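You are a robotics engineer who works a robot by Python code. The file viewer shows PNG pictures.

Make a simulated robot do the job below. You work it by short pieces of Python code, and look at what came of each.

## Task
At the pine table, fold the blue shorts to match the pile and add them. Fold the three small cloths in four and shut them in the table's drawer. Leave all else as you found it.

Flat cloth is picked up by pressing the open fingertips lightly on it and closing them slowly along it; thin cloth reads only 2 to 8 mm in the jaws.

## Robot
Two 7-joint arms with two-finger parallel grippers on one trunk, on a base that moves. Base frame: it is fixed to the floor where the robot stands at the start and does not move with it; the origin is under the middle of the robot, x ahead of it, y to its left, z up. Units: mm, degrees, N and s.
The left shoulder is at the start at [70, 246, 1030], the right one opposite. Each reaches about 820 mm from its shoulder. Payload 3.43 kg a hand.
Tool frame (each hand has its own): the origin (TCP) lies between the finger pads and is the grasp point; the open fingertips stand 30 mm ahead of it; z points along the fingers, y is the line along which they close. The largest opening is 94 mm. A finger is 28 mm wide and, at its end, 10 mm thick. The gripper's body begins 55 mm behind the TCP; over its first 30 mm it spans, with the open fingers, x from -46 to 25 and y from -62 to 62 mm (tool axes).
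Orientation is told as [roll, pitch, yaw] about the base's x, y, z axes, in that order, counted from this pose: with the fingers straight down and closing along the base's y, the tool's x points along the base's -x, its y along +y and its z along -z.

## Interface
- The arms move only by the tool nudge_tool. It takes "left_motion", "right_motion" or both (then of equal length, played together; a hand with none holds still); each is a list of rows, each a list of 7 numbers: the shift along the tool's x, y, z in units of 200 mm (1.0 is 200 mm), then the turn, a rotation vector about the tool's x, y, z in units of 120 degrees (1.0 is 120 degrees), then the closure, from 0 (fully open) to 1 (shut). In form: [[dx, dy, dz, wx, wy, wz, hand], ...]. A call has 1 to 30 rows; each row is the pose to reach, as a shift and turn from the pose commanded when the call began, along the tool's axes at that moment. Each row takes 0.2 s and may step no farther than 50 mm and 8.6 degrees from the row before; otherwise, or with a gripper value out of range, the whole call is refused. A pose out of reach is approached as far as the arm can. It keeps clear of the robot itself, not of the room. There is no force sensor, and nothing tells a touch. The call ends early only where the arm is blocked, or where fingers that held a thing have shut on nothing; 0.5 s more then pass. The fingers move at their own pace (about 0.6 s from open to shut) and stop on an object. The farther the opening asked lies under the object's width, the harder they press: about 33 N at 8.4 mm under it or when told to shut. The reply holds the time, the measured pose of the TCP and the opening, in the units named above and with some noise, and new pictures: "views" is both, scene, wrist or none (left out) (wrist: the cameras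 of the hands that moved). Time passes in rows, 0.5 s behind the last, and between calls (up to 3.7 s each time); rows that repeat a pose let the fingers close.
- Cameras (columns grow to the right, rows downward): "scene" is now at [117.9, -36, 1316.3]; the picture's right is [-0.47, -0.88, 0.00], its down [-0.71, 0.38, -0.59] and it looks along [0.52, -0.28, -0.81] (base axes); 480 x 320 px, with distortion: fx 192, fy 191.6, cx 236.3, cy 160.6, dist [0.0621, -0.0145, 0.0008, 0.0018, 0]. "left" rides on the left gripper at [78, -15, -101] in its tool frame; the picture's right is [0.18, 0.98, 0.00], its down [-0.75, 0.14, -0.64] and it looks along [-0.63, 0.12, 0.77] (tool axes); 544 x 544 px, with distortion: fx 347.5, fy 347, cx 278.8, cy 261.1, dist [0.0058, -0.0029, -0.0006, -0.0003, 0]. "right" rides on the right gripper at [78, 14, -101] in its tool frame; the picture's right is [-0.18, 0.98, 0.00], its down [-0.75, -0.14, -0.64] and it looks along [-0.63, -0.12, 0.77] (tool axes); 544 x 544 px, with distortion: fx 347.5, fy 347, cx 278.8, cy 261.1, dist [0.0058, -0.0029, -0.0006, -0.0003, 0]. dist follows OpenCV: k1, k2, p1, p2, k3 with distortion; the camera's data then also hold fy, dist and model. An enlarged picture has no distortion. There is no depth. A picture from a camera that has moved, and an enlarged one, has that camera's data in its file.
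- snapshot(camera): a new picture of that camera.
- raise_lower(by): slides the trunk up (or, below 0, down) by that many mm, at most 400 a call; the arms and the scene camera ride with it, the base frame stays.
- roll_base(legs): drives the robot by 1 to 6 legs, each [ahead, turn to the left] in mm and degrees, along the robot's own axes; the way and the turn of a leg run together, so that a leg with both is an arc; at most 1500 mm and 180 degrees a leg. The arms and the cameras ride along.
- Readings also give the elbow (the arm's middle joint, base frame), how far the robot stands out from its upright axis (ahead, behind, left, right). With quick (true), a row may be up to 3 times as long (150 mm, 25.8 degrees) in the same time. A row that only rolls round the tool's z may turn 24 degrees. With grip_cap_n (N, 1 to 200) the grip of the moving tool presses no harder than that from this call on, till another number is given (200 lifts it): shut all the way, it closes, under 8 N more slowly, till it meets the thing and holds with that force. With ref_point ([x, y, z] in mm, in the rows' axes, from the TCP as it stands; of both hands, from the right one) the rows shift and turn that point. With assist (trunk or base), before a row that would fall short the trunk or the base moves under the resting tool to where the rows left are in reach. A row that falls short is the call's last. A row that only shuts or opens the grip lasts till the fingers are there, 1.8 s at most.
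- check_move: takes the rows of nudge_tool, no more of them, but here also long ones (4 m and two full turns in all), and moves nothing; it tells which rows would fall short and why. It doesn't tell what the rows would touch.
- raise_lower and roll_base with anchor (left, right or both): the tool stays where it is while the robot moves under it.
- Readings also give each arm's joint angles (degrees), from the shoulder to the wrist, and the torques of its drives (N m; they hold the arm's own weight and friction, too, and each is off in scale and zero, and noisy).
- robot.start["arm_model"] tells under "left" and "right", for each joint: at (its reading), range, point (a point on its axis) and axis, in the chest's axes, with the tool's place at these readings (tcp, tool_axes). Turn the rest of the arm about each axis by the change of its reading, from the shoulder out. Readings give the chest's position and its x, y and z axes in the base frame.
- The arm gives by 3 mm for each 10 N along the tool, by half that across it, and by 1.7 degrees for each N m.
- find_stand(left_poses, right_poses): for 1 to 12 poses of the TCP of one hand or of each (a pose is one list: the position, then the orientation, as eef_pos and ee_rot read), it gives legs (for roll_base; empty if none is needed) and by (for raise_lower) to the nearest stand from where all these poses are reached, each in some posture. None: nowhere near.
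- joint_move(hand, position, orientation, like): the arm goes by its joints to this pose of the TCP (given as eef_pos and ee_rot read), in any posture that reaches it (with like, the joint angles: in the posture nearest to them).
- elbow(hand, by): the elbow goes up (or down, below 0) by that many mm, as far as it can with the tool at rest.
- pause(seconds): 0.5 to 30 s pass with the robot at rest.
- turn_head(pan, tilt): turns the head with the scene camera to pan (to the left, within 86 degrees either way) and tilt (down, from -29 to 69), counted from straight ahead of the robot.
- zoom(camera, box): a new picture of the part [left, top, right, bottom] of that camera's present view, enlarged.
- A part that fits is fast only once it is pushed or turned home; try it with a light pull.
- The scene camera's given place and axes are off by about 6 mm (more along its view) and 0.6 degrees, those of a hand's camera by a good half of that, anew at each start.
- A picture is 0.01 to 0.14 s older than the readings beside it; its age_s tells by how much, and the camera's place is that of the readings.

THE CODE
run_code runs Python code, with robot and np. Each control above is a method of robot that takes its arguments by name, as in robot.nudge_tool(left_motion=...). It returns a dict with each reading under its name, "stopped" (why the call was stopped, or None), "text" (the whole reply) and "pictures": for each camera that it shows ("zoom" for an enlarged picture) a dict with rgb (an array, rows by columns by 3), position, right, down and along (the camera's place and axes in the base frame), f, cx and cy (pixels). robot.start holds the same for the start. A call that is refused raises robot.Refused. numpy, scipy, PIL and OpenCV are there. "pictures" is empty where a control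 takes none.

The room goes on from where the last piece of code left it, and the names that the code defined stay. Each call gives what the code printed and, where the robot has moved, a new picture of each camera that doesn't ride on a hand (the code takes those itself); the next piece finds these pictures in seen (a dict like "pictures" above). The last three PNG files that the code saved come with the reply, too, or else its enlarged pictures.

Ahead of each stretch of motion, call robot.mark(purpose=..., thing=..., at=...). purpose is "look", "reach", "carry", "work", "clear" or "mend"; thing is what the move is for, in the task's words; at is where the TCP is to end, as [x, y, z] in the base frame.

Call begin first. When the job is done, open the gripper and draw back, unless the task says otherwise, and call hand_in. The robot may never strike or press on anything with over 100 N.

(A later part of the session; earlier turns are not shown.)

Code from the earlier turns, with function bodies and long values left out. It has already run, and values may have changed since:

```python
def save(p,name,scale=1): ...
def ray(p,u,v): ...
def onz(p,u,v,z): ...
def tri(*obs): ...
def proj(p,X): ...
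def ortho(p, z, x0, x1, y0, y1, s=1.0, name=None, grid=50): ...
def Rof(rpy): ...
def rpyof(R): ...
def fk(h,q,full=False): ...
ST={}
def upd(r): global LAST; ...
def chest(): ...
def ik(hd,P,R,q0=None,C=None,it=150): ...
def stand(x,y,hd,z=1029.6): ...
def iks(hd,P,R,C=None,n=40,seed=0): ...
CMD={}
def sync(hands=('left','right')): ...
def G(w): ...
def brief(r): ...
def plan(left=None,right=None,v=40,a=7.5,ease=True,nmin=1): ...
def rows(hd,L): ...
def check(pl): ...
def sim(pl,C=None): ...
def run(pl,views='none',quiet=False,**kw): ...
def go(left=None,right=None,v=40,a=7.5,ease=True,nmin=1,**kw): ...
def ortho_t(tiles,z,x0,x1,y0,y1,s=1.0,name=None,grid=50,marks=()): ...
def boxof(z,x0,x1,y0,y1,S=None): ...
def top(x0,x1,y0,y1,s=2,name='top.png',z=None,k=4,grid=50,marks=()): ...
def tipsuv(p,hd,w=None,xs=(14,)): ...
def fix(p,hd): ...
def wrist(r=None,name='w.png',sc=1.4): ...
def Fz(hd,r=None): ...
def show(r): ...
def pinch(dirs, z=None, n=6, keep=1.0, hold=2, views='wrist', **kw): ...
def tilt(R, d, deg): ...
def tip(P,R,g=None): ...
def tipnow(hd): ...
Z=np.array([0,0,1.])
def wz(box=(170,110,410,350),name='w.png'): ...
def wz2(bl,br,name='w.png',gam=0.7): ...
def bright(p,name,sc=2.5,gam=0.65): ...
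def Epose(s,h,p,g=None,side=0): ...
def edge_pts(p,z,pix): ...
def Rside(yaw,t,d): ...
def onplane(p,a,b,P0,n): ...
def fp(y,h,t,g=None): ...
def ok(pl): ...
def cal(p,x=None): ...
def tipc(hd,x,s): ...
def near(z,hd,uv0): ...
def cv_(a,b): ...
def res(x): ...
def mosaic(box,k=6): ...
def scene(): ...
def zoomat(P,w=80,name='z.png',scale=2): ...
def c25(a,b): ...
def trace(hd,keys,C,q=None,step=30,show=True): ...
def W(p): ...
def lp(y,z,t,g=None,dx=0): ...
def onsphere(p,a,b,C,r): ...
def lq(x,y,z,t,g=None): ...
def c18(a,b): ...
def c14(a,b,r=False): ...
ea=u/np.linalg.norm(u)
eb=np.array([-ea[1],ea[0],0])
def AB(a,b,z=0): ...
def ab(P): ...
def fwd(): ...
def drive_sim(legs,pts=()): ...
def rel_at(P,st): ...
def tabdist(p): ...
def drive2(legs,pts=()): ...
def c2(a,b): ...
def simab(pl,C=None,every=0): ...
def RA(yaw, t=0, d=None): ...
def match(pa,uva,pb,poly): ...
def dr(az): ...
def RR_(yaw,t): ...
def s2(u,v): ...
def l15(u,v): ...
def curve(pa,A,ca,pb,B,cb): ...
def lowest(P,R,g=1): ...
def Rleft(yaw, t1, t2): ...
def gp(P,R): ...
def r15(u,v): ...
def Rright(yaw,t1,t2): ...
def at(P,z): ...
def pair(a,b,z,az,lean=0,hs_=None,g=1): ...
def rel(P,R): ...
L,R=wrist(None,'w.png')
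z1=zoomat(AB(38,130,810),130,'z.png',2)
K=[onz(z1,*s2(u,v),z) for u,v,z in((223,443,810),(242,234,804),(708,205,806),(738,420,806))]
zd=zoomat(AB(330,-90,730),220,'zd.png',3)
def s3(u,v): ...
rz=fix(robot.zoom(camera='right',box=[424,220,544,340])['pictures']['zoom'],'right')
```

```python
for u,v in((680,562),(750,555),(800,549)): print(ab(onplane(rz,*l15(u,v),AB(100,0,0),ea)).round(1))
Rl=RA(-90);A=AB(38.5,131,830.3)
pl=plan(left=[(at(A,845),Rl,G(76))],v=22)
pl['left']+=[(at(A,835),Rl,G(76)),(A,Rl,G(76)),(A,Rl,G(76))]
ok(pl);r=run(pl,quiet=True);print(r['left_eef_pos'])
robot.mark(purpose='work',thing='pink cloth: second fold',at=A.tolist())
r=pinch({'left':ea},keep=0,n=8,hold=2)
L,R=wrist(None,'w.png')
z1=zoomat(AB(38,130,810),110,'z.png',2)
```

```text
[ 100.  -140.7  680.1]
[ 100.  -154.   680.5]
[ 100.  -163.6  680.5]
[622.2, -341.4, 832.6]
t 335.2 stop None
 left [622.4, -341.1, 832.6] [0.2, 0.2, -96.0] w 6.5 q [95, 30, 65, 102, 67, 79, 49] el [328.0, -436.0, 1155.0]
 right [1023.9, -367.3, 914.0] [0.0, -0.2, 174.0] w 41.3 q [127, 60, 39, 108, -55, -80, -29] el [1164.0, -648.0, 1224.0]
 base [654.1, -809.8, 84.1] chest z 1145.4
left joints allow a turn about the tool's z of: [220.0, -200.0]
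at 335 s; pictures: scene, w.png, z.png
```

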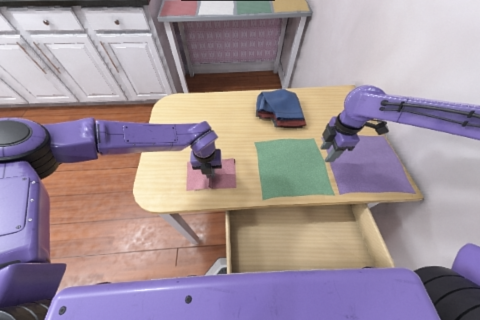

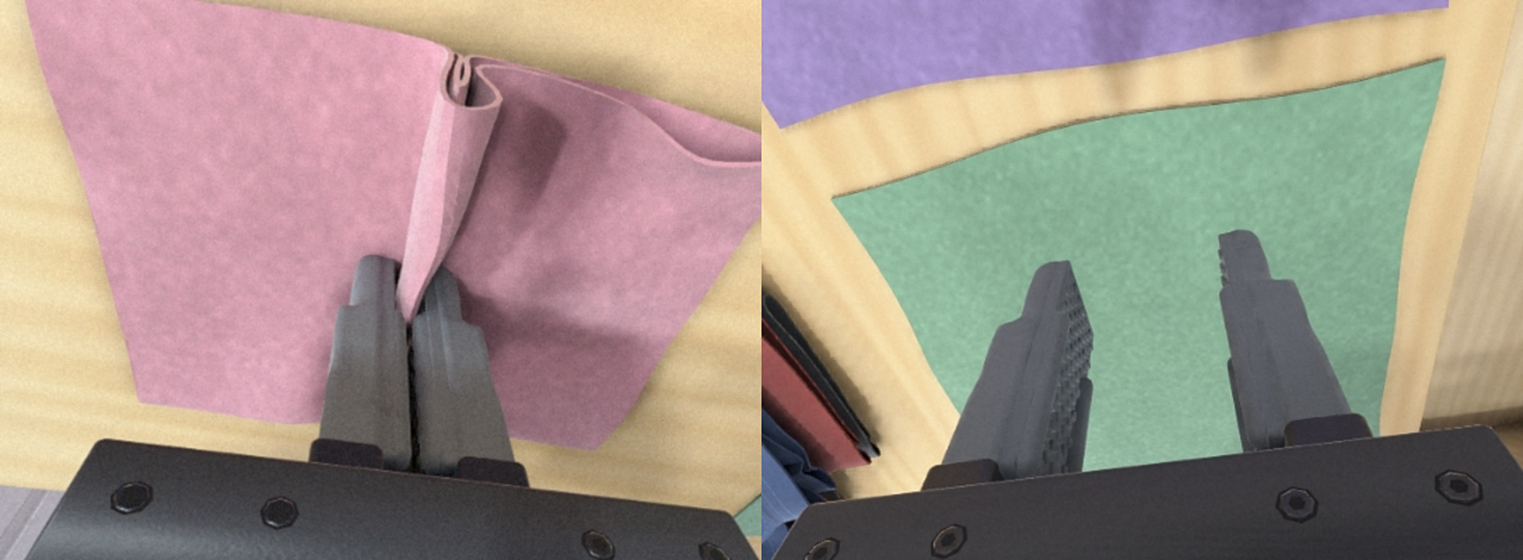

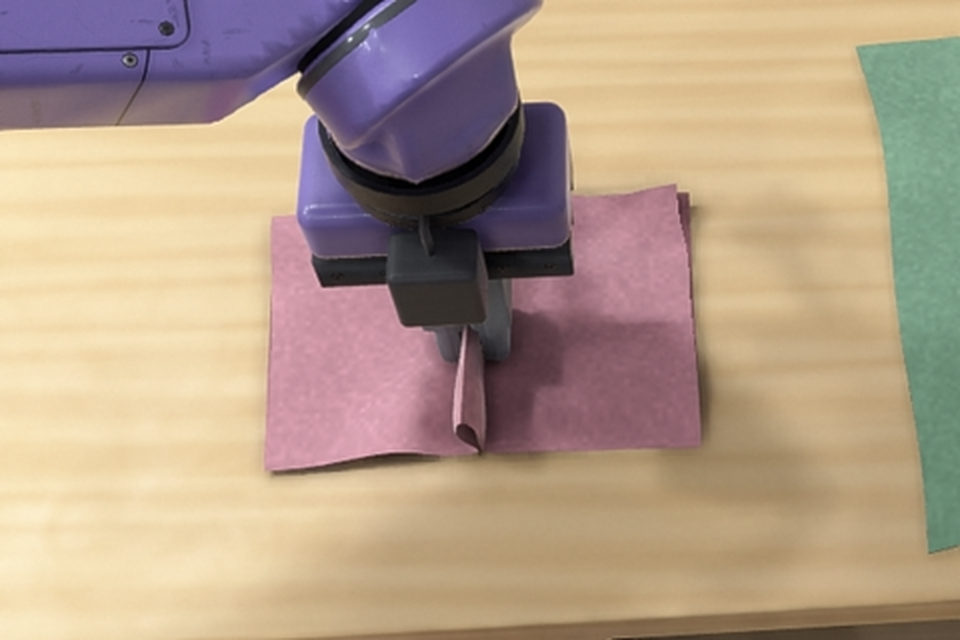

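```python
ZD=680.5
def RD(lean,yaw=-90): return tilt(RA(yaw),-ea,lean)
w1=[tip(AB(39,131,860),RD(0),1),tip(AB(50,100,912),RD(0),1),tip(AB(110,-70,915),RD(0),1),tip(AB(135,-122,850),RD(0),1),tip(AB(132,-124,795),RD(2),1)]
w2=[tip(AB(146,-124,768),RD(7),1),tip(AB(182,-124,735),RD(17),1),tip(AB(218,-124,707),RD(26),1),tip(AB(240,-124,694),RD(31),1)]
pl=plan(left=w1+w2,v=[26,30,42,36,28,22,22,22,18]);simab(pl);check(pl);print(lowest(*w2[-1]))
q=np.array(ST['left_joint angles'])
for P,R,g in pl['left']: q,e,pts=ik('left',P,R,q,None,it=40)
print([ab(p).round() for p in pts])
```

```text
left end q [ 45. -23.  74.  64.   1. 142.  45.] worst 31.3 elbow ab [-257.  -87.  958.] [  15.   31. 1215.] max dq 18.0
22 rows: left hand would fall short: row 20, 21, 22 (row 20: the arm would meet the robot's body; short by 5.0 mm and 1.0 degrees; no clear posture reaches the last pose from here; it does with the tool turned by [-2.0, -15.0, 0.0] degrees about the base axes; with assist the robot looks for a place from which the rows are in reach)
{'tip': 688.8, 'fing': 713.7, 'body': 734.9, 'cam': 774.5}
[array([ -55., -261., 1146.]), array([-124., -260., 1146.]), array([ -91., -204., 1089.]), array([ 15., -87., 958.]), array([117., -78., 916.]), array([ 337., -107.,  865.]), array([ 307., -108.,  819.])]
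at 335 s; pictures: scene
```

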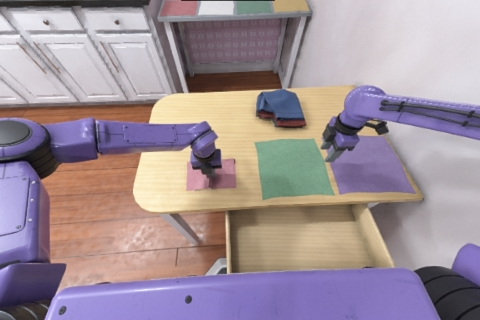

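```python
def RD(lean,yaw=-90): return tilt(RA(yaw),ea,lean)
w1=[tip(AB(39,131,860),RD(0),1),tip(AB(60,105,912),RD(0),1),tip(AB(220,-50,915),RD(2),1),tip(AB(305,-108,860),RD(4),1),tip(AB(318,-116,795),RD(6),1)]
w2=[tip(AB(304,-116,768),RD(9),1),tip(AB(268,-116,735),RD(14),1),tip(AB(232,-116,708),RD(18),1),tip(AB(207,-116,694),RD(20),1)]
pl=plan(left=w1+w2,v=[26,30,42,36,28,22,22,22,18]);simab(pl);print(len(pl['left']),robot.check_move(left_motion=rows('left',pl['left']))['text']);print(lowest(*w2[-1]))
q=np.array(ST['left_joint angles'])
for P,R,g in pl['left']: q,e,pts=ik('left',P,R,q,None,it=40)
print([ab(p).round() for p in pts])
```

```text
left end q [ 69.  11.  59. 116.  26.  62. 106.] worst 0.3 elbow ab [-252.   -5. 1028.] [  -8.   25. 1211.] max dq 8.0
24 every row is in reach
{'tip': 690.6, 'fing': 720.0, 'body': 752.7, 'cam': 790.1}
[array([ -55., -261., 1146.]), array([-124., -260., 1146.]), array([-141., -181., 1115.]), array([-155.,    4., 1028.]), array([-59., -18., 976.]), array([ 132., -116.,  901.]), array([ 151., -116.,  849.])]
at 335 s; pictures: scene
```

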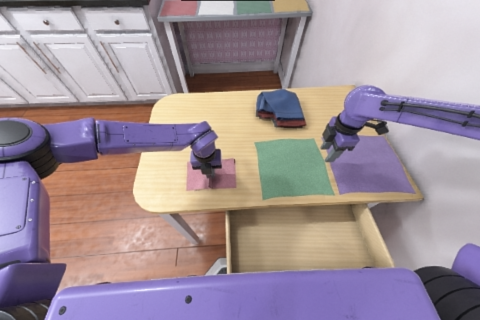

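```python
pl=plan(left=w1,v=[24,28,42,36,28]);ok(pl)
robot.mark(purpose='carry',thing='pink cloth into the drawer',at=w2[-1][0].tolist())
r=run(pl)
L,R=wrist(None,'w.png')
z1=zoomat(AB(300,-110,730),130,'z.png',2)
```

```text
t 339.1 stop None
 left [871.5, -615.8, 825.3] [6.0, 0.0, -95.8] w 6.5 q [87, -20, 70, 96, 60, 78, 96] el [570.0, -465.0, 1123.0]
 right [1023.8, -366.9, 913.9] [0.0, -0.2, 174.0] w 41.3 q [127, 60, 39, 108, -55, -80, -29] el [1164.0, -648.0, 1224.0]
 base [654.1, -809.8, 84.1] chest z 1145.5
left joints allow a turn about the tool's z of: [90.0, -110.0]
at 340 s; pictures: scene, w.png, z.png
```

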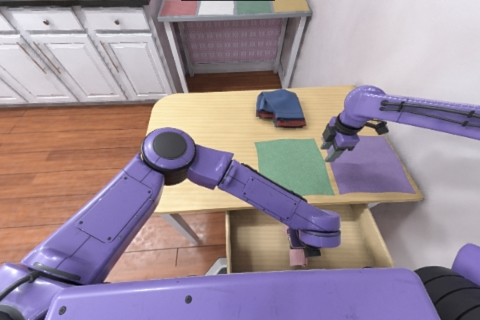

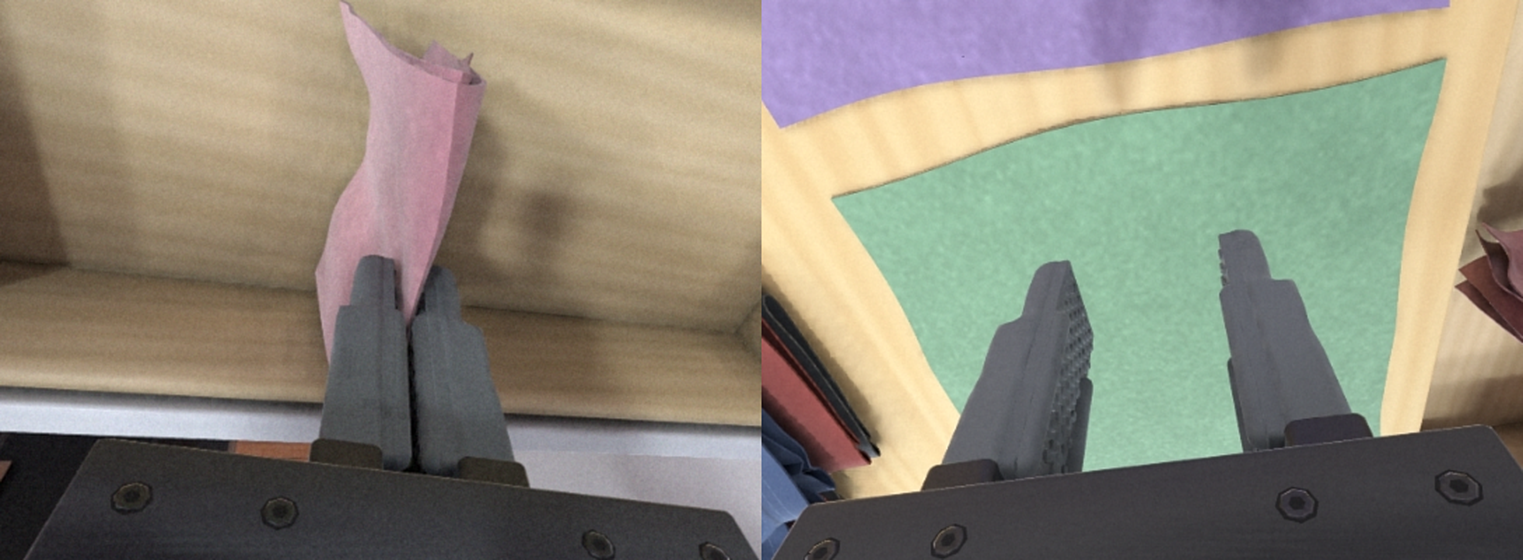

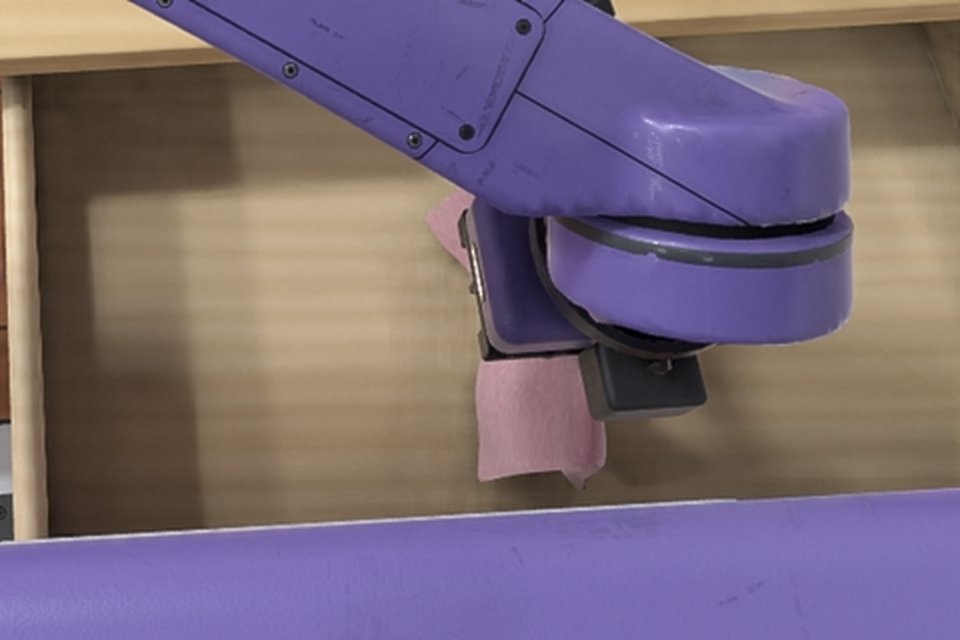

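```python
Pz=wz2((200,0,400,200),(444,130,544,270),'w.png')
print([p['rgb'].shape for p in Pz])
k,e=tri((z1,*s2(425,218)),(L,*c14(342,2)));print(ab(k).round(),e)
print('front wall foot',ab(onz(L,*c14(200,272),ZD)).round(),ab(onz(L,*c14(600,320),ZD)).round(),ab(onz(L,*c14(738,334),ZD)).round())
```

```text
[(544, 544, 3), (544, 544, 3)]
[294. -53. 683.] [1.7, 1.7]
front wall foot [ 234. -184.  680.] [ 478. -188.  680.] [ 584. -188.  680.]
at 340 s; pictures: w.png
```

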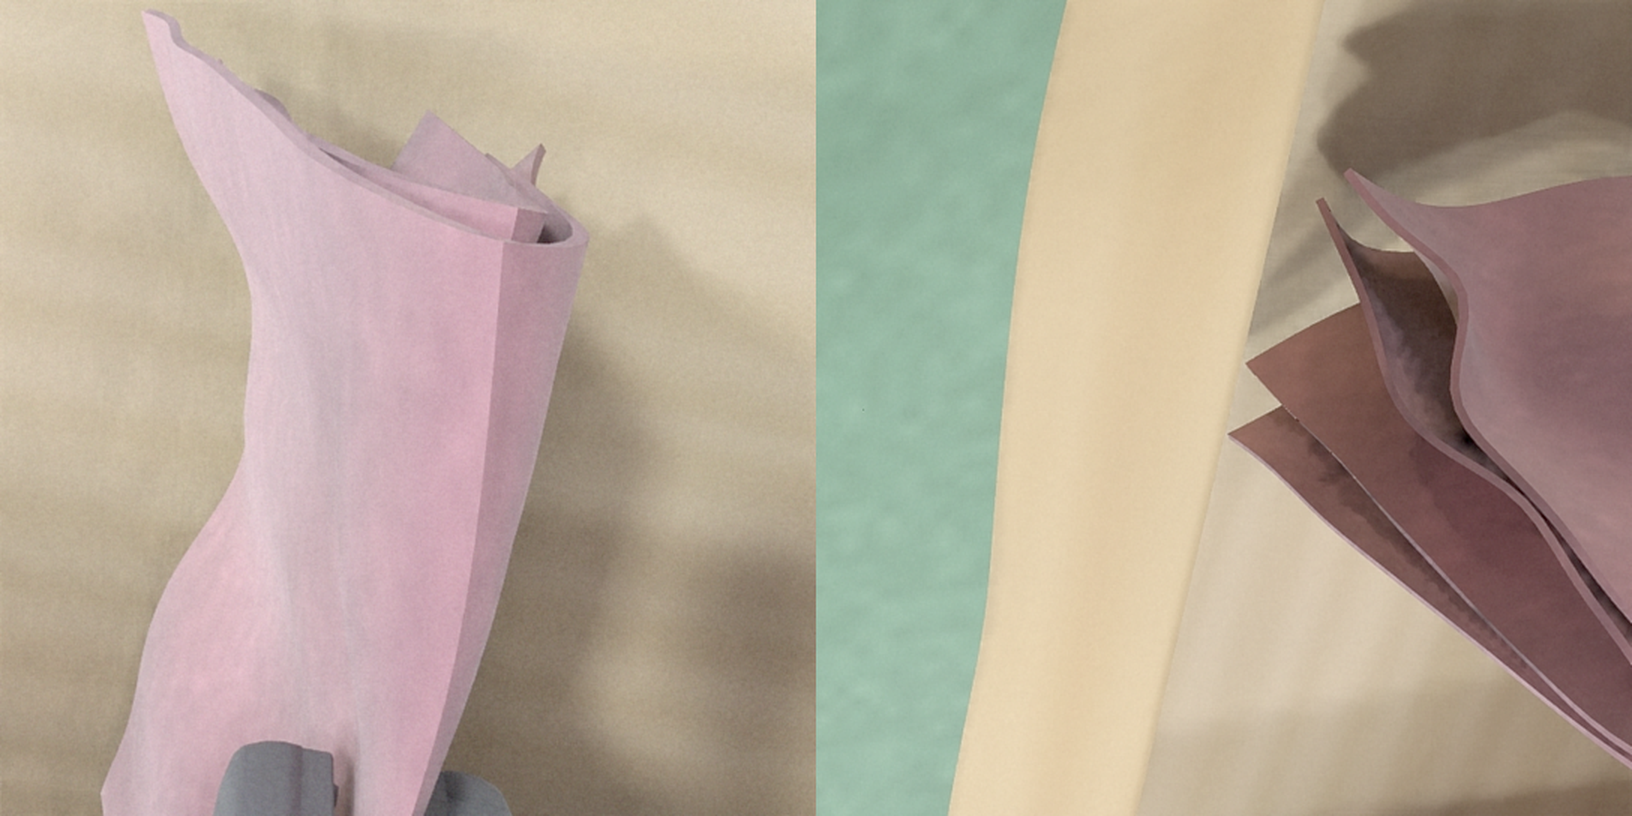

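```python
for a_,b_ in(((143,12),(1228,435)),((428,112),(1320,200)),((541,145),(1350,171))):
    k,e=tri((Pz[0],*l15(*a_)),(Pz[1],*r15(*b_)));print(ab(k).round(),e)
print(ab(tipnow('left')))
```

```text
[290. -54. 699.] [0.0, 0.0]
[330. -61. 694.] [2.4, 2.4]
[343. -59. 706.] [0.4, 0.4]
[ 318.47581989 -116.62857383  795.46434314]
at 340 s; pictures: none, as the robot has not moved
```

```python
w2=[tip(AB(336,-111,786),RD(11),1),tip(AB(318,-110,771),RD(13),1),tip(AB(278,-110,756),RD(16),1),tip(AB(245,-110,729),RD(18),1),tip(AB(222,-110,706),RD(20),1),tip(AB(207,-110,695),RD(20),1)]
pl=plan(left=w2,v=[14,16,20,20,18,14]);ok(pl);print(len(pl['left']))
robot.mark(purpose='work',thing='pink cloth: lay it in four in the drawer',at=w2[-1][0].tolist())
r=run(pl)
L,R=wrist(None,'w.png')
z1=zoomat(AB(240,-110,690),110,'z.png',2)
```

```text
12
t 342.6 stop None
 left [754.7, -597.6, 723.7] [19.8, -0.2, -95.9] w 6.5 q [77, 6, 54, 116, 31, 56, 114] el [439.0, -435.0, 1061.0]
 right [1023.7, -366.9, 913.9] [0.0, -0.2, 174.0] w 41.3 q [127, 60, 39, 108, -55, -80, -29] el [1164.0, -648.0, 1224.0]
 base [654.1, -809.8, 84.1] chest z 1145.4
left joints allow a turn about the tool's z of: [110.0, -160.0]
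at 343 s; pictures: scene, w.png, z.png
```

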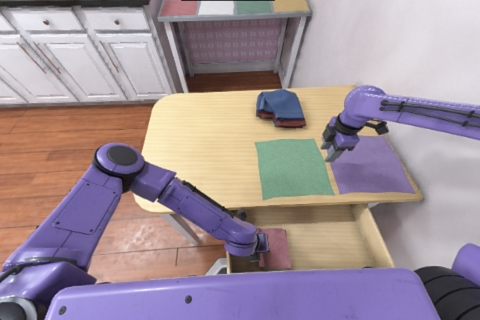

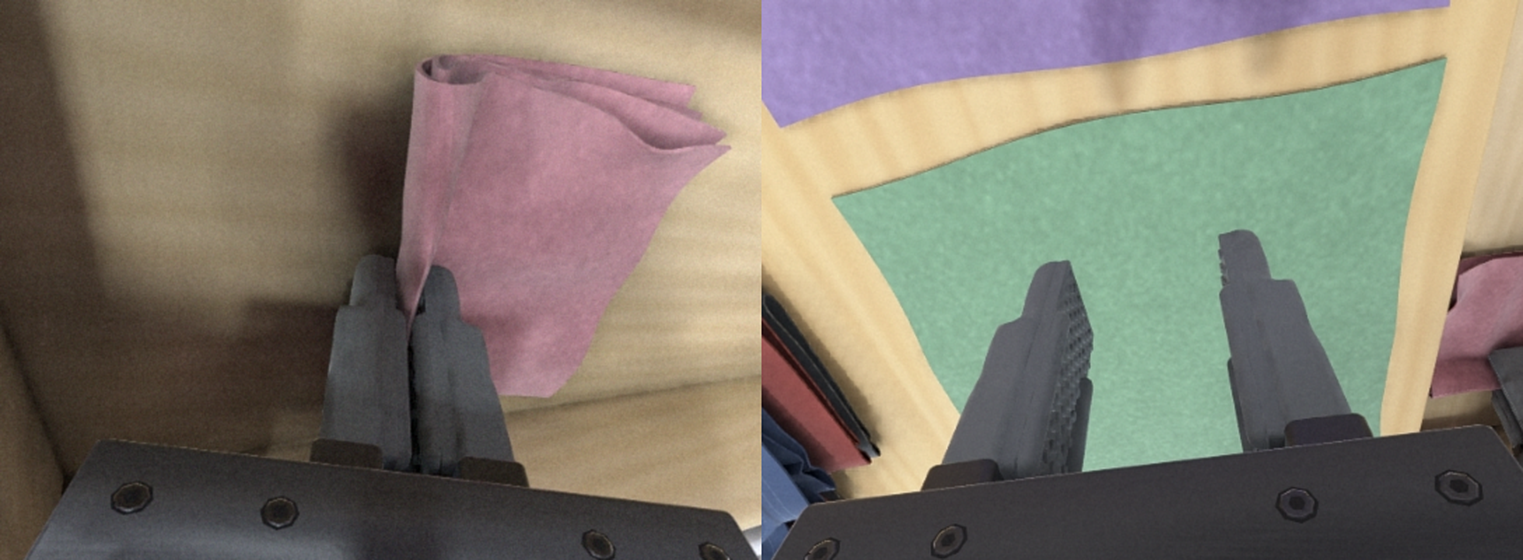

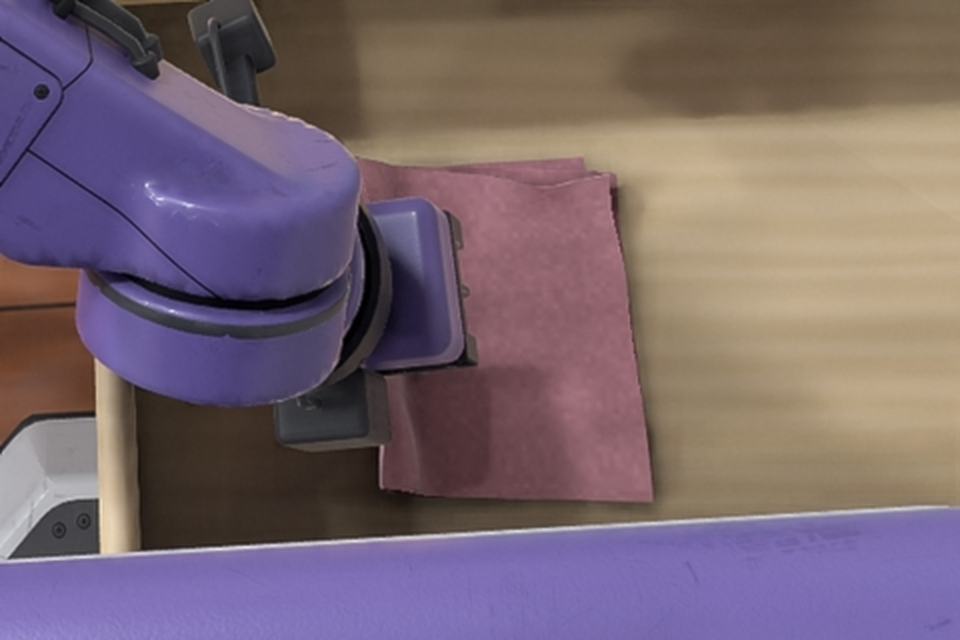

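```python
Rr_=RD(20)
pl={'left':[tip(AB(207,-110,697),Rr_,G(18)),tip(AB(205,-110,702),Rr_,G(32)),tip(AB(199,-110,713),Rr_,G(42)),tip(AB(187,-110,722),Rr_,G(42)),tip(AB(176,-110,734),Rr_,G(42)),tip(AB(178,-110,765),RD(16),G(42))]}
def corner(P,R): return [ab(P+R@np.array([0,-62,z])).round() for z in(-55,-85)]
for w in pl['left']: print(corner(w[0],w[1]))
```

```text
[array([ 120., -110.,  756.]), array([ 109., -110.,  784.])]
[array([ 118., -110.,  761.]), array([ 107., -110.,  789.])]
[array([ 112., -110.,  772.]), array([ 101., -110.,  800.])]
[array([ 100., -110.,  781.]), array([  89., -110.,  809.])]
[array([  89., -110.,  793.]), array([  78., -110.,  821.])]
[array([  95., -110.,  830.]), array([  87., -110.,  858.])]
at 343 s; pictures: none, as the robot has not moved
```

```python
ok(pl)
robot.mark(purpose='clear',thing='pink cloth',at=pl['left'][-1][0].tolist())
r=run(pl)
L,R=wrist(None,'w.png')
```

```text
t 344.3 stop None
 left [727.1, -594.5, 793.9] [16.1, 0.1, -95.9] w 42.4 q [88, 10, 58, 128, 40, 62, 112] el [422.0, -423.0, 1122.0]
 right [1023.8, -366.9, 913.8] [0.0, -0.2, 174.0] w 41.3 q [127, 60, 39, 108, -55, -80, -29] el [1164.0, -648.0, 1224.0]
 base [654.1, -809.8, 84.1] chest z 1145.5
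left joints allow a turn about the tool's z of: [140.0, -170.0]
at 344 s; pictures: scene, w.png
```

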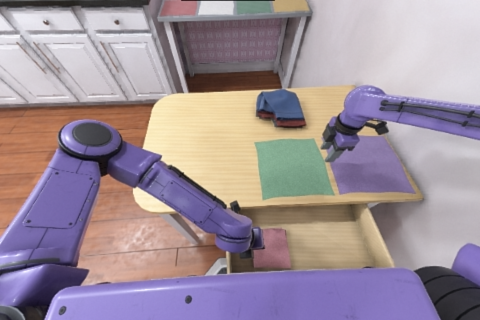

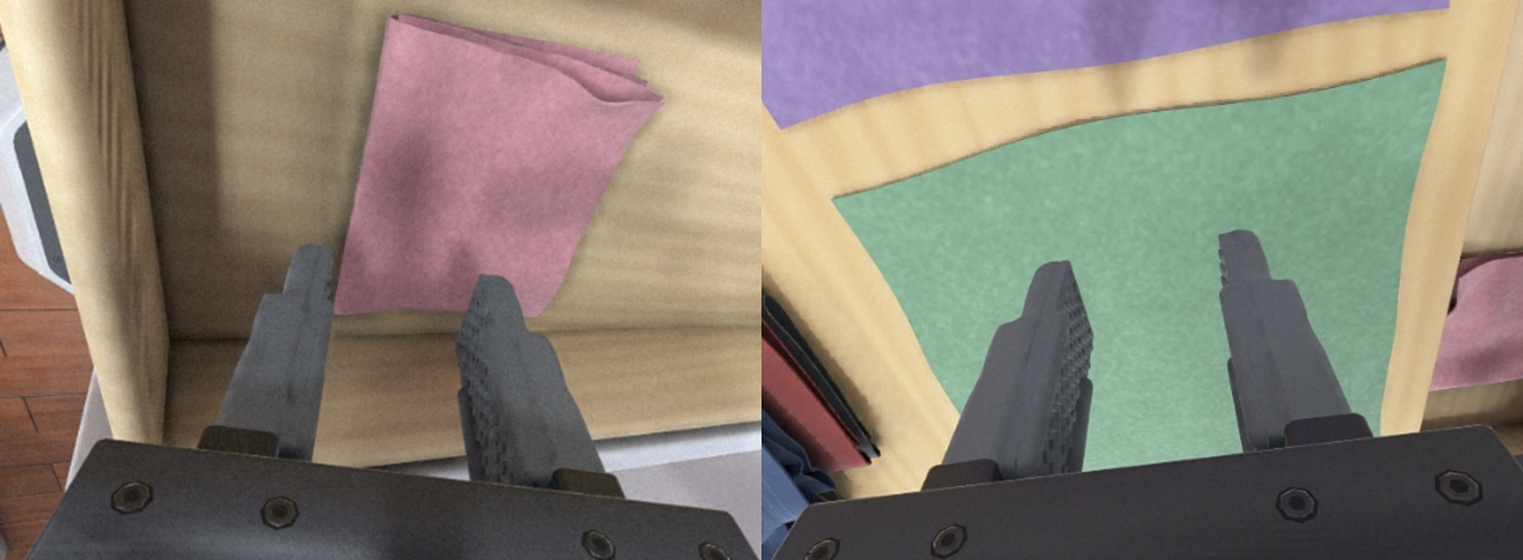

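```python
print('pink',[ab(onz(L,*c14(u,v),688)).round() for u,v in((391,15),(663,98),(538,316),(334,313))])
zg=zoomat(AB(340,146,803),130,'z.png',2)
print('R cam',ab(onz(R,*c14(831,198,True),803)).round(),ab(onz(R,*c14(1444,58,True),803)).round(),ab(onz(R,*c14(1130,113,True),803)).round())
```

```text
pink [array([184., -46., 688.]), array([312., -56., 688.]), array([ 299., -172.,  688.]), array([ 178., -169.,  688.])]
R cam [464. 287. 803.] [469.  32. 803.] [473. 150. 803.]
at 344 s; pictures: z.png
```

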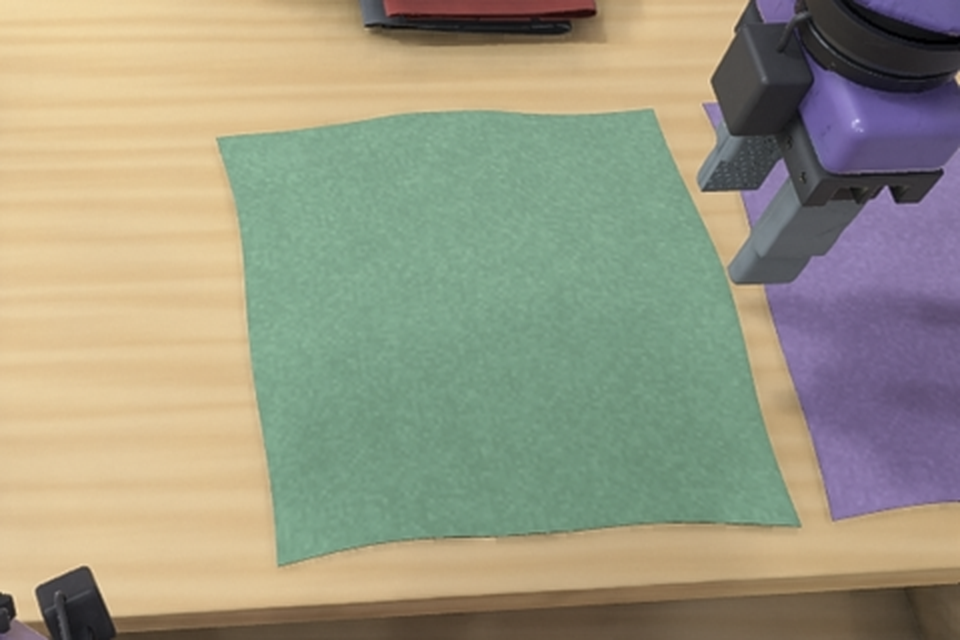

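```python
E=lambda pts:np.array([ab(onz(zg,*s2(u,v),803))[:2] for u,v in pts]).round()
print('far',E([(217,138),(330,126),(450,111),(560,114),(654,109)]))
print('near',E([(279,565),(390,542),(500,537),(650,523),(801,526)]))
print('left',E([(240,230),(250,340),(267,460)]),'right',E([(700,225),(737,305),(765,425)]))
```

```text
far [[213. 272.]
 [277. 277.]
 [346. 283.]
 [408. 278.]
 [462. 278.]]
near [[217.  21.]
 [270.  29.]
 [322.  29.]
 [394.  32.]
 [464.  27.]]
left [[219. 209.]
 [217. 141.]
 [218.  74.]] right [[465. 198.]
 [470. 148.]
 [463.  80.]]
at 344 s; pictures: none, as the robot has not moved
```

```python
def two_pinch(A,B,az,w=42):
    Rl=RA(az);Rr=RA(az+180)
    pl={h:[(at(P,833),R,G(w)),(P,R,G(w)),(P,R,G(w))] for h,P,R in(('left',A,Rl),('right',B,Rr))}
    return pl
A=AB(235,150,830.3);B=AB(453,156,830.3);az=1.5
wl=[tip(AB(185,-85,835),RD(8,-80),G(42)),tip(AB(222,70,862),RA(-25),G(42)),(at(A,866),RA(az),G(42)),(at(A,842),RA(az),G(42))]
wr=[tip(AB(442,148,882),RA(180),G(42)),tip(AB(448,152,865),RA(181),G(42)),(at(B,866),RA(180+az),G(42)),(at(B,842),RA(180+az),G(42))]
pl=plan(left=wl,right=wr,v=[35,40,35,18],a=8)
t=two_pinch(A,B,az);pl={h:pl[h]+t[h] for h in pl};simab(pl);ok(pl);print(len(pl['left']))
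robot.mark(purpose='reach',thing='green cloth: both ends of its middle line',at=A.tolist())
r=run(pl,quiet=True);print(r['left_eef_pos'],r['right_eef_pos'])
assert 831<r['left_eef_pos'][2]<834 and 831<r['right_eef_pos'][2]<834
robot.mark(purpose='work',thing='green cloth: first fold',at=A.tolist())
r=pinch({'left':eb,'right':eb},keep=0,n=6,hold=2)
L,R=wrist(r,'w.png')
```

```text
left end q [ 86.  -7.  73.  65.  68.  87. 138.] worst 0.3 elbow ab [-149.   22. 1116.] [ -60.   30. 1171.] max dq 9.0
right end q [114.  56.  39. 101. -63. -68. -36.] worst 0.2 elbow ab [ 599. -118. 1195.] [ 609.  -90. 1224.] max dq 2.0
18
[818.9, -343.1, 832.2] [1037.0, -357.6, 832.6]
t 350.7 stop None
 left [818.7, -343.2, 832.2] [0.1, -0.1, -4.3] w 2.6 q [85, -7, 74, 65, 66, 88, 138] el [510.0, -438.0, 1113.0]
 right [1036.6, -357.9, 832.6] [-0.2, -0.1, 175.6] w 2.6 q [114, 56, 39, 101, -63, -68, -37] el [1156.0, -618.9, 1196.0]
 base [654.1, -809.8, 84.1] chest z 1146.6
left joints allow a turn about the tool's z of: [310.0, -40.0]
right joints allow a turn about the tool's z of: [300.0, -140.0]
at 351 s; pictures: scene, w.png
```

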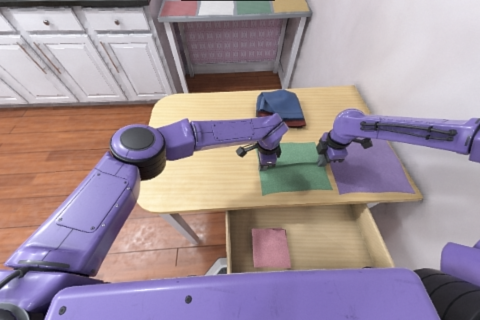

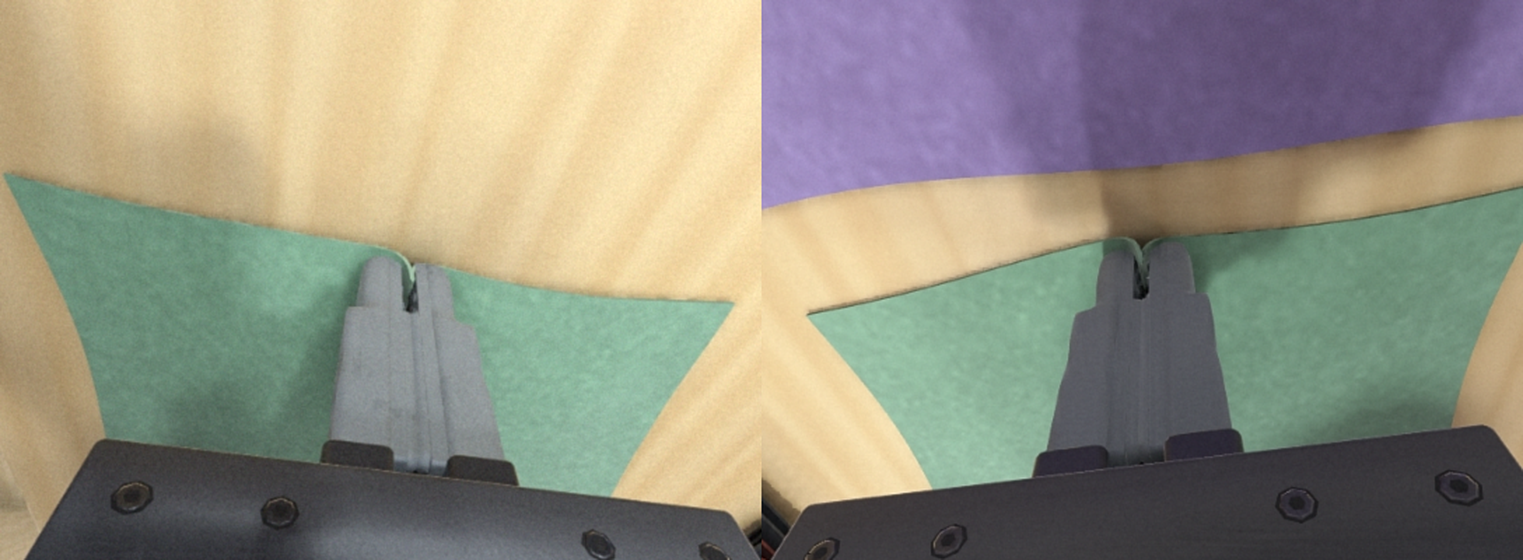

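```python
hs=np.linalg.norm((B-A)[:2])/2
Wp=[pair(343,158,866,1.5),pair(336,198,918,1),pair(332,216,927,0.5),pair(330,202,905,0,6),pair(330,158,866,0,15),pair(330,112,833,0,25),pair(330,80,813,0,31)]
pl=plan(left=[w[0] for w in Wp],right=[w[1] for w in Wp],v=[26,26,14,16,26,26,20]);simab(pl);ok(pl);print(len(pl['left']))
r=run(pl)
L,R=wrist(None,'w.png')
z1=zoomat(AB(330,130,810),130,'z.png',2)
```

```text
left end q [ 64.   3.  85. 102.  -6. 116. 150.] worst 0.2 elbow ab [-1.130e+02 -1.000e+00  1.017e+03] [ -48.   29. 1176.] max dq 17.0
right end q [ 124.   96.   25.  138. -128.  -64.  -12.] worst 0.2 elbow ab [ 574. -263. 1114.] [ 657.  -79. 1240.] max dq 12.0
17
t 354.8 stop None
 left [796.4, -426.0, 839.7] [30.8, -0.1, -5.8] w 2.6 q [84, -1, 71, 103, 20, 100, 172] el [481.0, -431.0, 1109.0]
 right [1013.8, -447.3, 837.6] [-30.9, 0.0, 174.1] w 2.6 q [124, 97, 25, 138, -128, -64, -12] el [1196.0, -796.0, 1112.0]
 base [654.1, -809.8, 84.1] chest z 1145.9
left joints allow a turn about the tool's z of: [190.0, -60.0]
right joints allow a turn about the tool's z of: [210.0, -160.0]
at 355 s; pictures: scene, w.png, z.png
```

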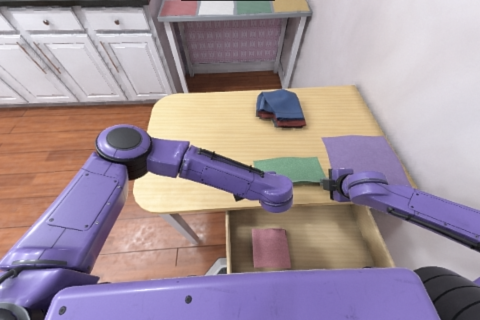

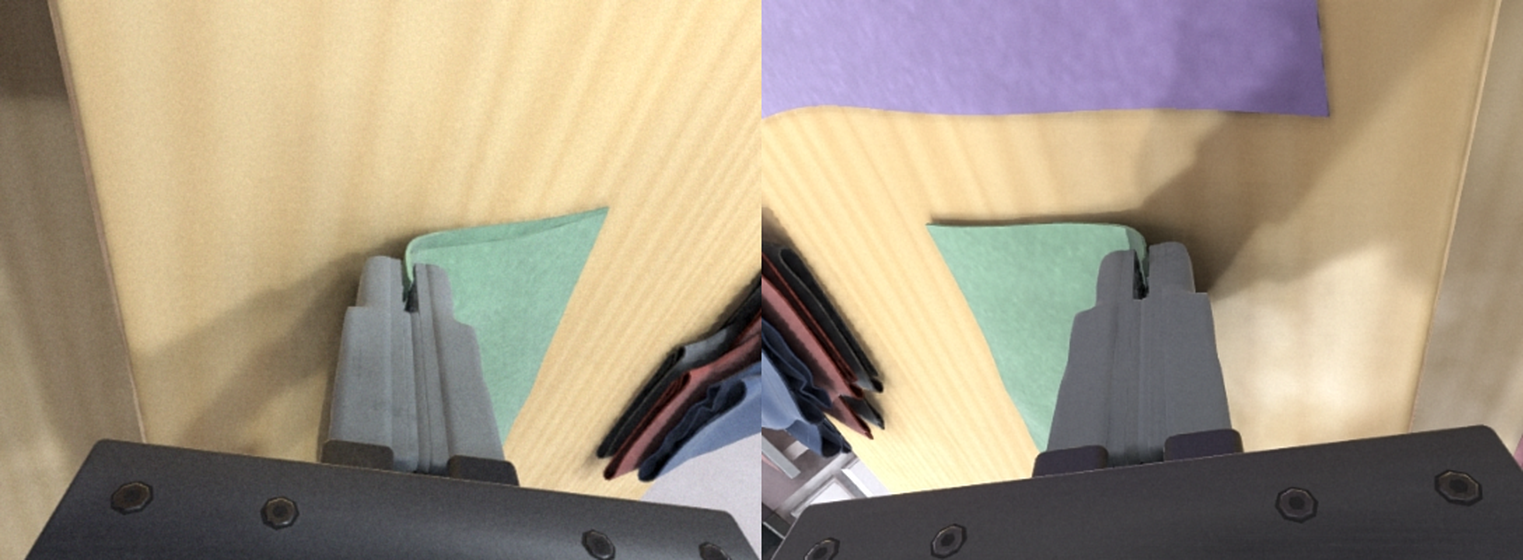

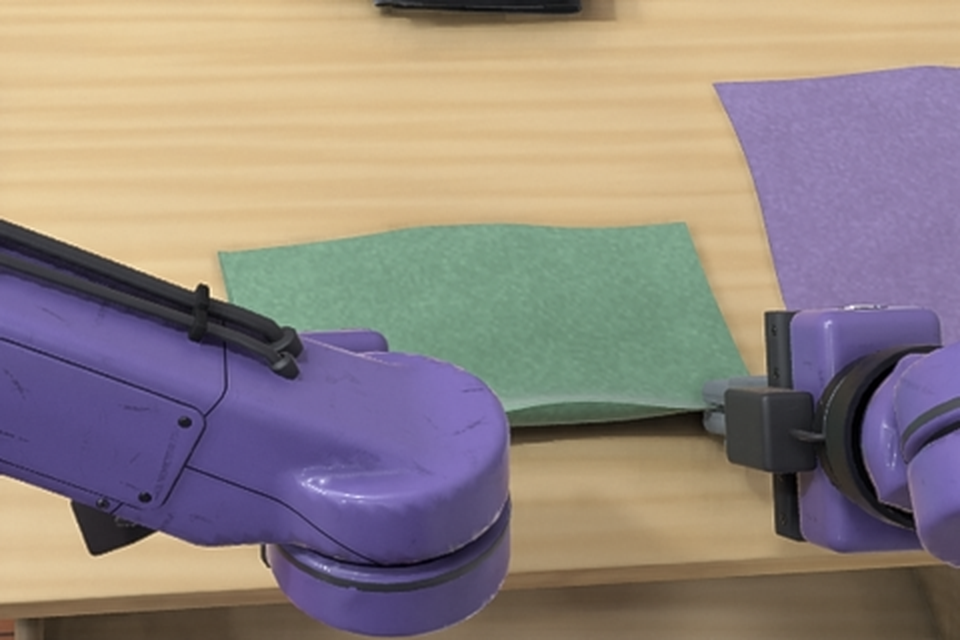

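```python
PL,RL,_=CMD['left'];PR,RR,_=CMD['right']
def rel(P,R): return [(P+2*Z,R,G(12)),(P+3*Z-4*R[:,2],R,G(18)),(P+3*Z-16*R[:,2]-6*eb,R,G(18))]
pl={'left':rel(PL,RL),'right':rel(PR,RR)};ok(pl)
robot.mark(purpose='clear',thing='green cloth',at=(pl['right'][-1][0]+90*Z).tolist())
r=run(pl,quiet=True)
r=upd(robot.raise_lower(by=90));sync();brief(r)
L,R=wrist(None,'w.png')
z1=zoomat(AB(330,130,810),120,'z.png',2)
```

```text
t 357.6 stop None
 left [794.6, -440.5, 944.9] [30.8, -0.1, -5.8] w 17.7 q [81, 0, 75, 106, 14, 107, 168] el [475.0, -432.0, 1186.0]
 right [1013.2, -462.0, 943.4] [-30.9, 0.0, 174.0] w 17.4 q [122, 104, 29, 142, -124, -69, -17] el [1188.0, -828.0, 1184.0]
 base [654.1, -809.8, 84.1] chest z 1236.5
at 358 s; pictures: scene, w.png, z.png
```

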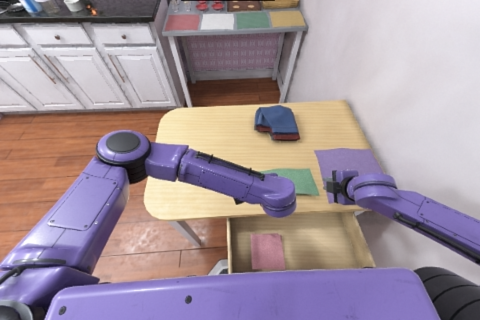

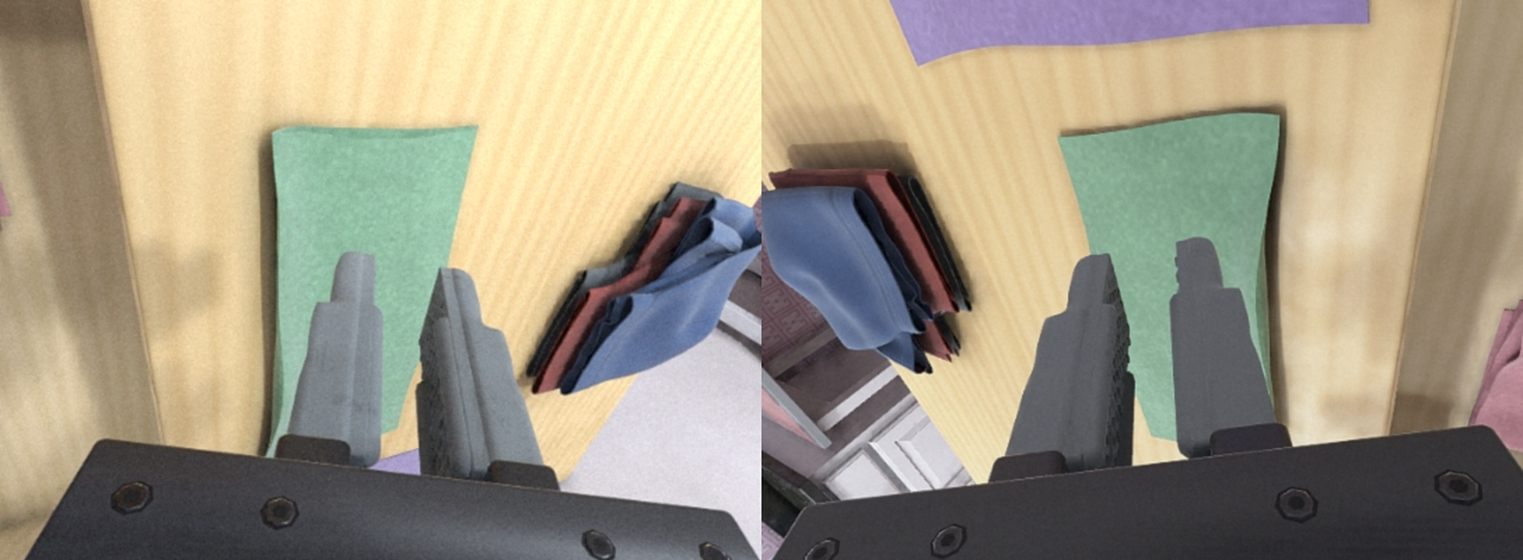

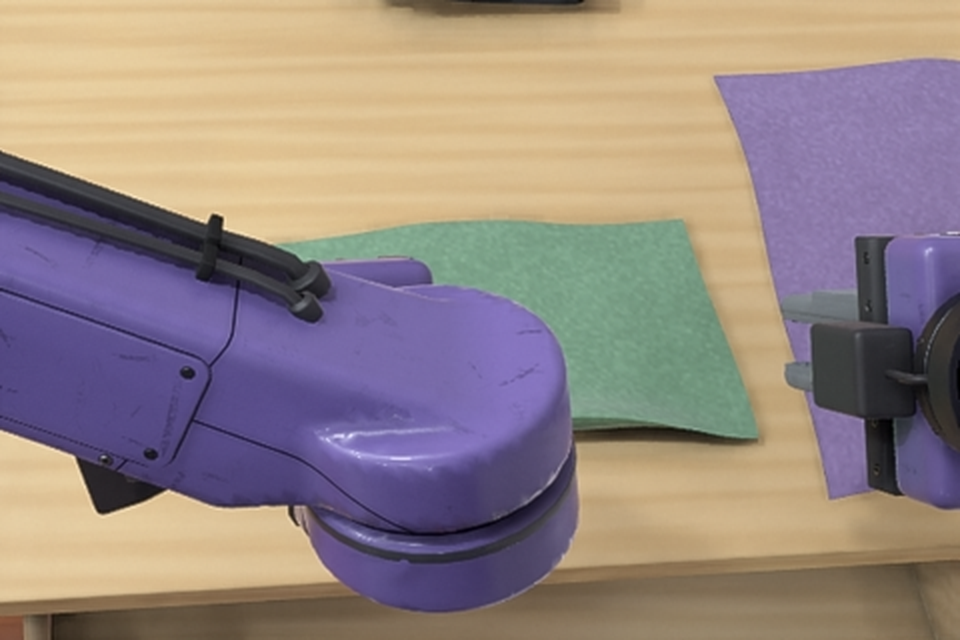

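```python
K=[onz(L,*c14(272,130),808),onz(L,*c14(478,125),804),onz(R,*c14(1059,136,True),805),onz(R,*c14(1279,114,True),808)]
print([ab(k).round() for k in K],ab(np.mean(K,0)).round(1))
c=np.mean(K,0)
wl=[tip(AB(215,-30,905),tilt(RA(-40),eb,16),G(35)),tip(AB(235,-100,850),RA(-80),G(55)),tip(AB(243,-110,790),RA(-90),G(60))]
wr=[tip(AB(415,85,910),tilt(RA(210),eb,18),G(40)),tip(AB(350,118,885),RA(255),G(70)),tip(at(c,855),RA(270),G(76))]
pl=plan(left=wl,right=wr,v=35,a=8);simab(pl);ok(pl);print(len(pl['left']))
robot.mark(purpose='reach',thing='green cloth: middle of the strip; pink cloth in the drawer',at=at(c,832).tolist())
r=run(pl)
L,R=wrist(None,'w.png')
z1=zoomat(AB(330,130,810),120,'z.png',2)
```

```text
[array([205.,  64., 808.]), array([200., 181., 804.]), array([452., 194., 805.]), array([458.,  66., 808.])] [328.9 126.3 806.2]
left end q [63. -6. 68. 97. 33. 92. 85.] worst 0.0 elbow ab [-112.  -11. 1099.] [ -65.   16. 1148.] max dq 6.0
right end q [ 105.   42.   45.  107.  -72.  -62. -103.] worst 0.1 elbow ab [ 546. -288. 1189.] [ 658.  -34. 1297.] max dq 8.0
15
t 361.1 stop None
 left [799.8, -601.4, 820.7] [-0.3, 0.3, -96.1] w 59.0 q [70, -9, 64, 98, 40, 86, 90] el [518.0, -462.0, 1125.0]
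 right [909.4, -375.6, 886.5] [0.1, 0.2, -96.2] w 74.6 q [105, 42, 45, 107, -72, -63, -102] el [1110.0, -558.0, 1274.0]
 base [654.1, -809.8, 84.1] chest z 1235.9
left joints allow a turn about the tool's z of: [270.0, -150.0]
right joints allow a turn about the tool's z of: [360.0, -70.0]
at 361 s; pictures: scene, w.png, z.png
```

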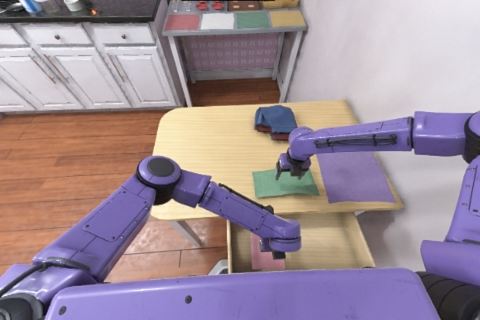

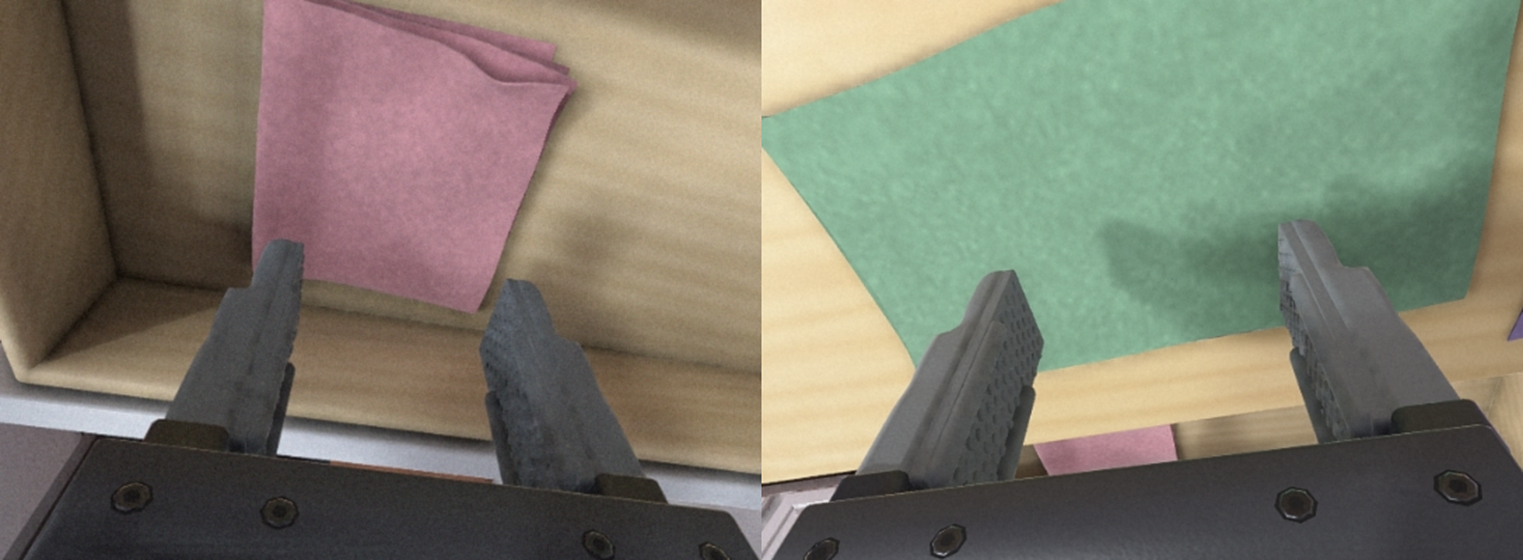

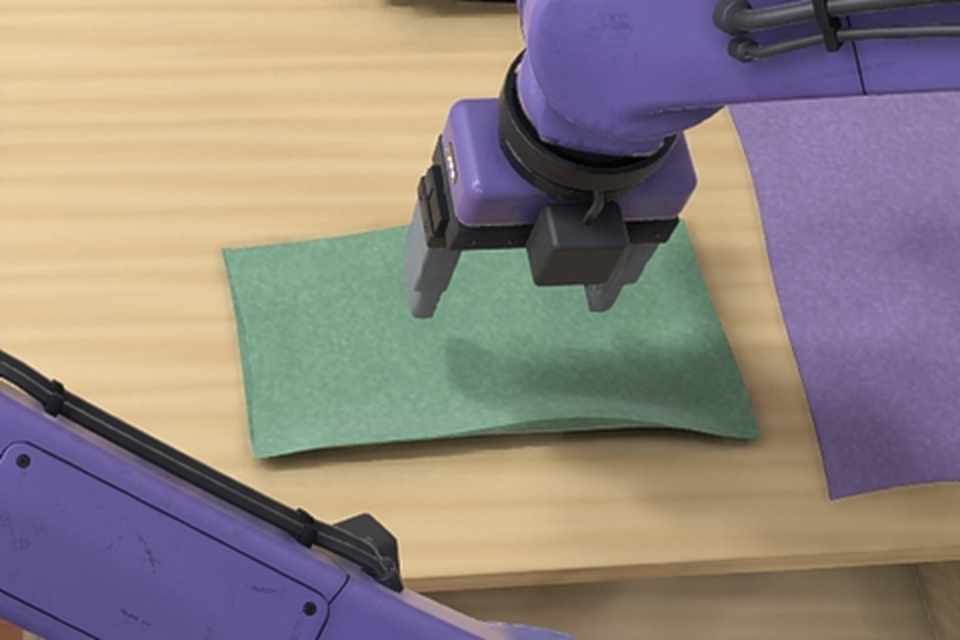

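```python
A=AB(329,129,830.3);Rr=RA(270);S=AB(243,-112,713.5);Rl=RA(-90)
pl=plan(left=[(at(S,728),Rl,G(60))],right=[(at(A,845),Rr,G(76))],v=28)
pl['left']+=[(at(S,718),Rl,G(60)),(S,Rl,G(60)),(S,Rl,G(60))]
pl['right']+=[(at(A,835),Rr,G(76)),(A,Rr,G(76)),(A,Rr,G(76))]
ok(pl);r=run(pl)
```

```text
t 363.0 stop None
 left [800.0, -603.3, 718.0] [0.2, 0.4, -96.0] w 58.8 q [57, -12, 57, 81, 36, 75, 89] el [525.0, -499.0, 1069.0]
 right [909.2, -373.0, 833.1] [0.0, 0.3, -95.8] w 74.6 q [97, 39, 45, 101, -77, -57, -104] el [1097.0, -543.0, 1244.0]
 base [654.1, -809.8, 84.1] chest z 1235.8
left joints allow a turn about the tool's z of: [90.0, -130.0]
right joints allow a turn about the tool's z of: [360.0, -70.0]
at 363 s; pictures: scene
```

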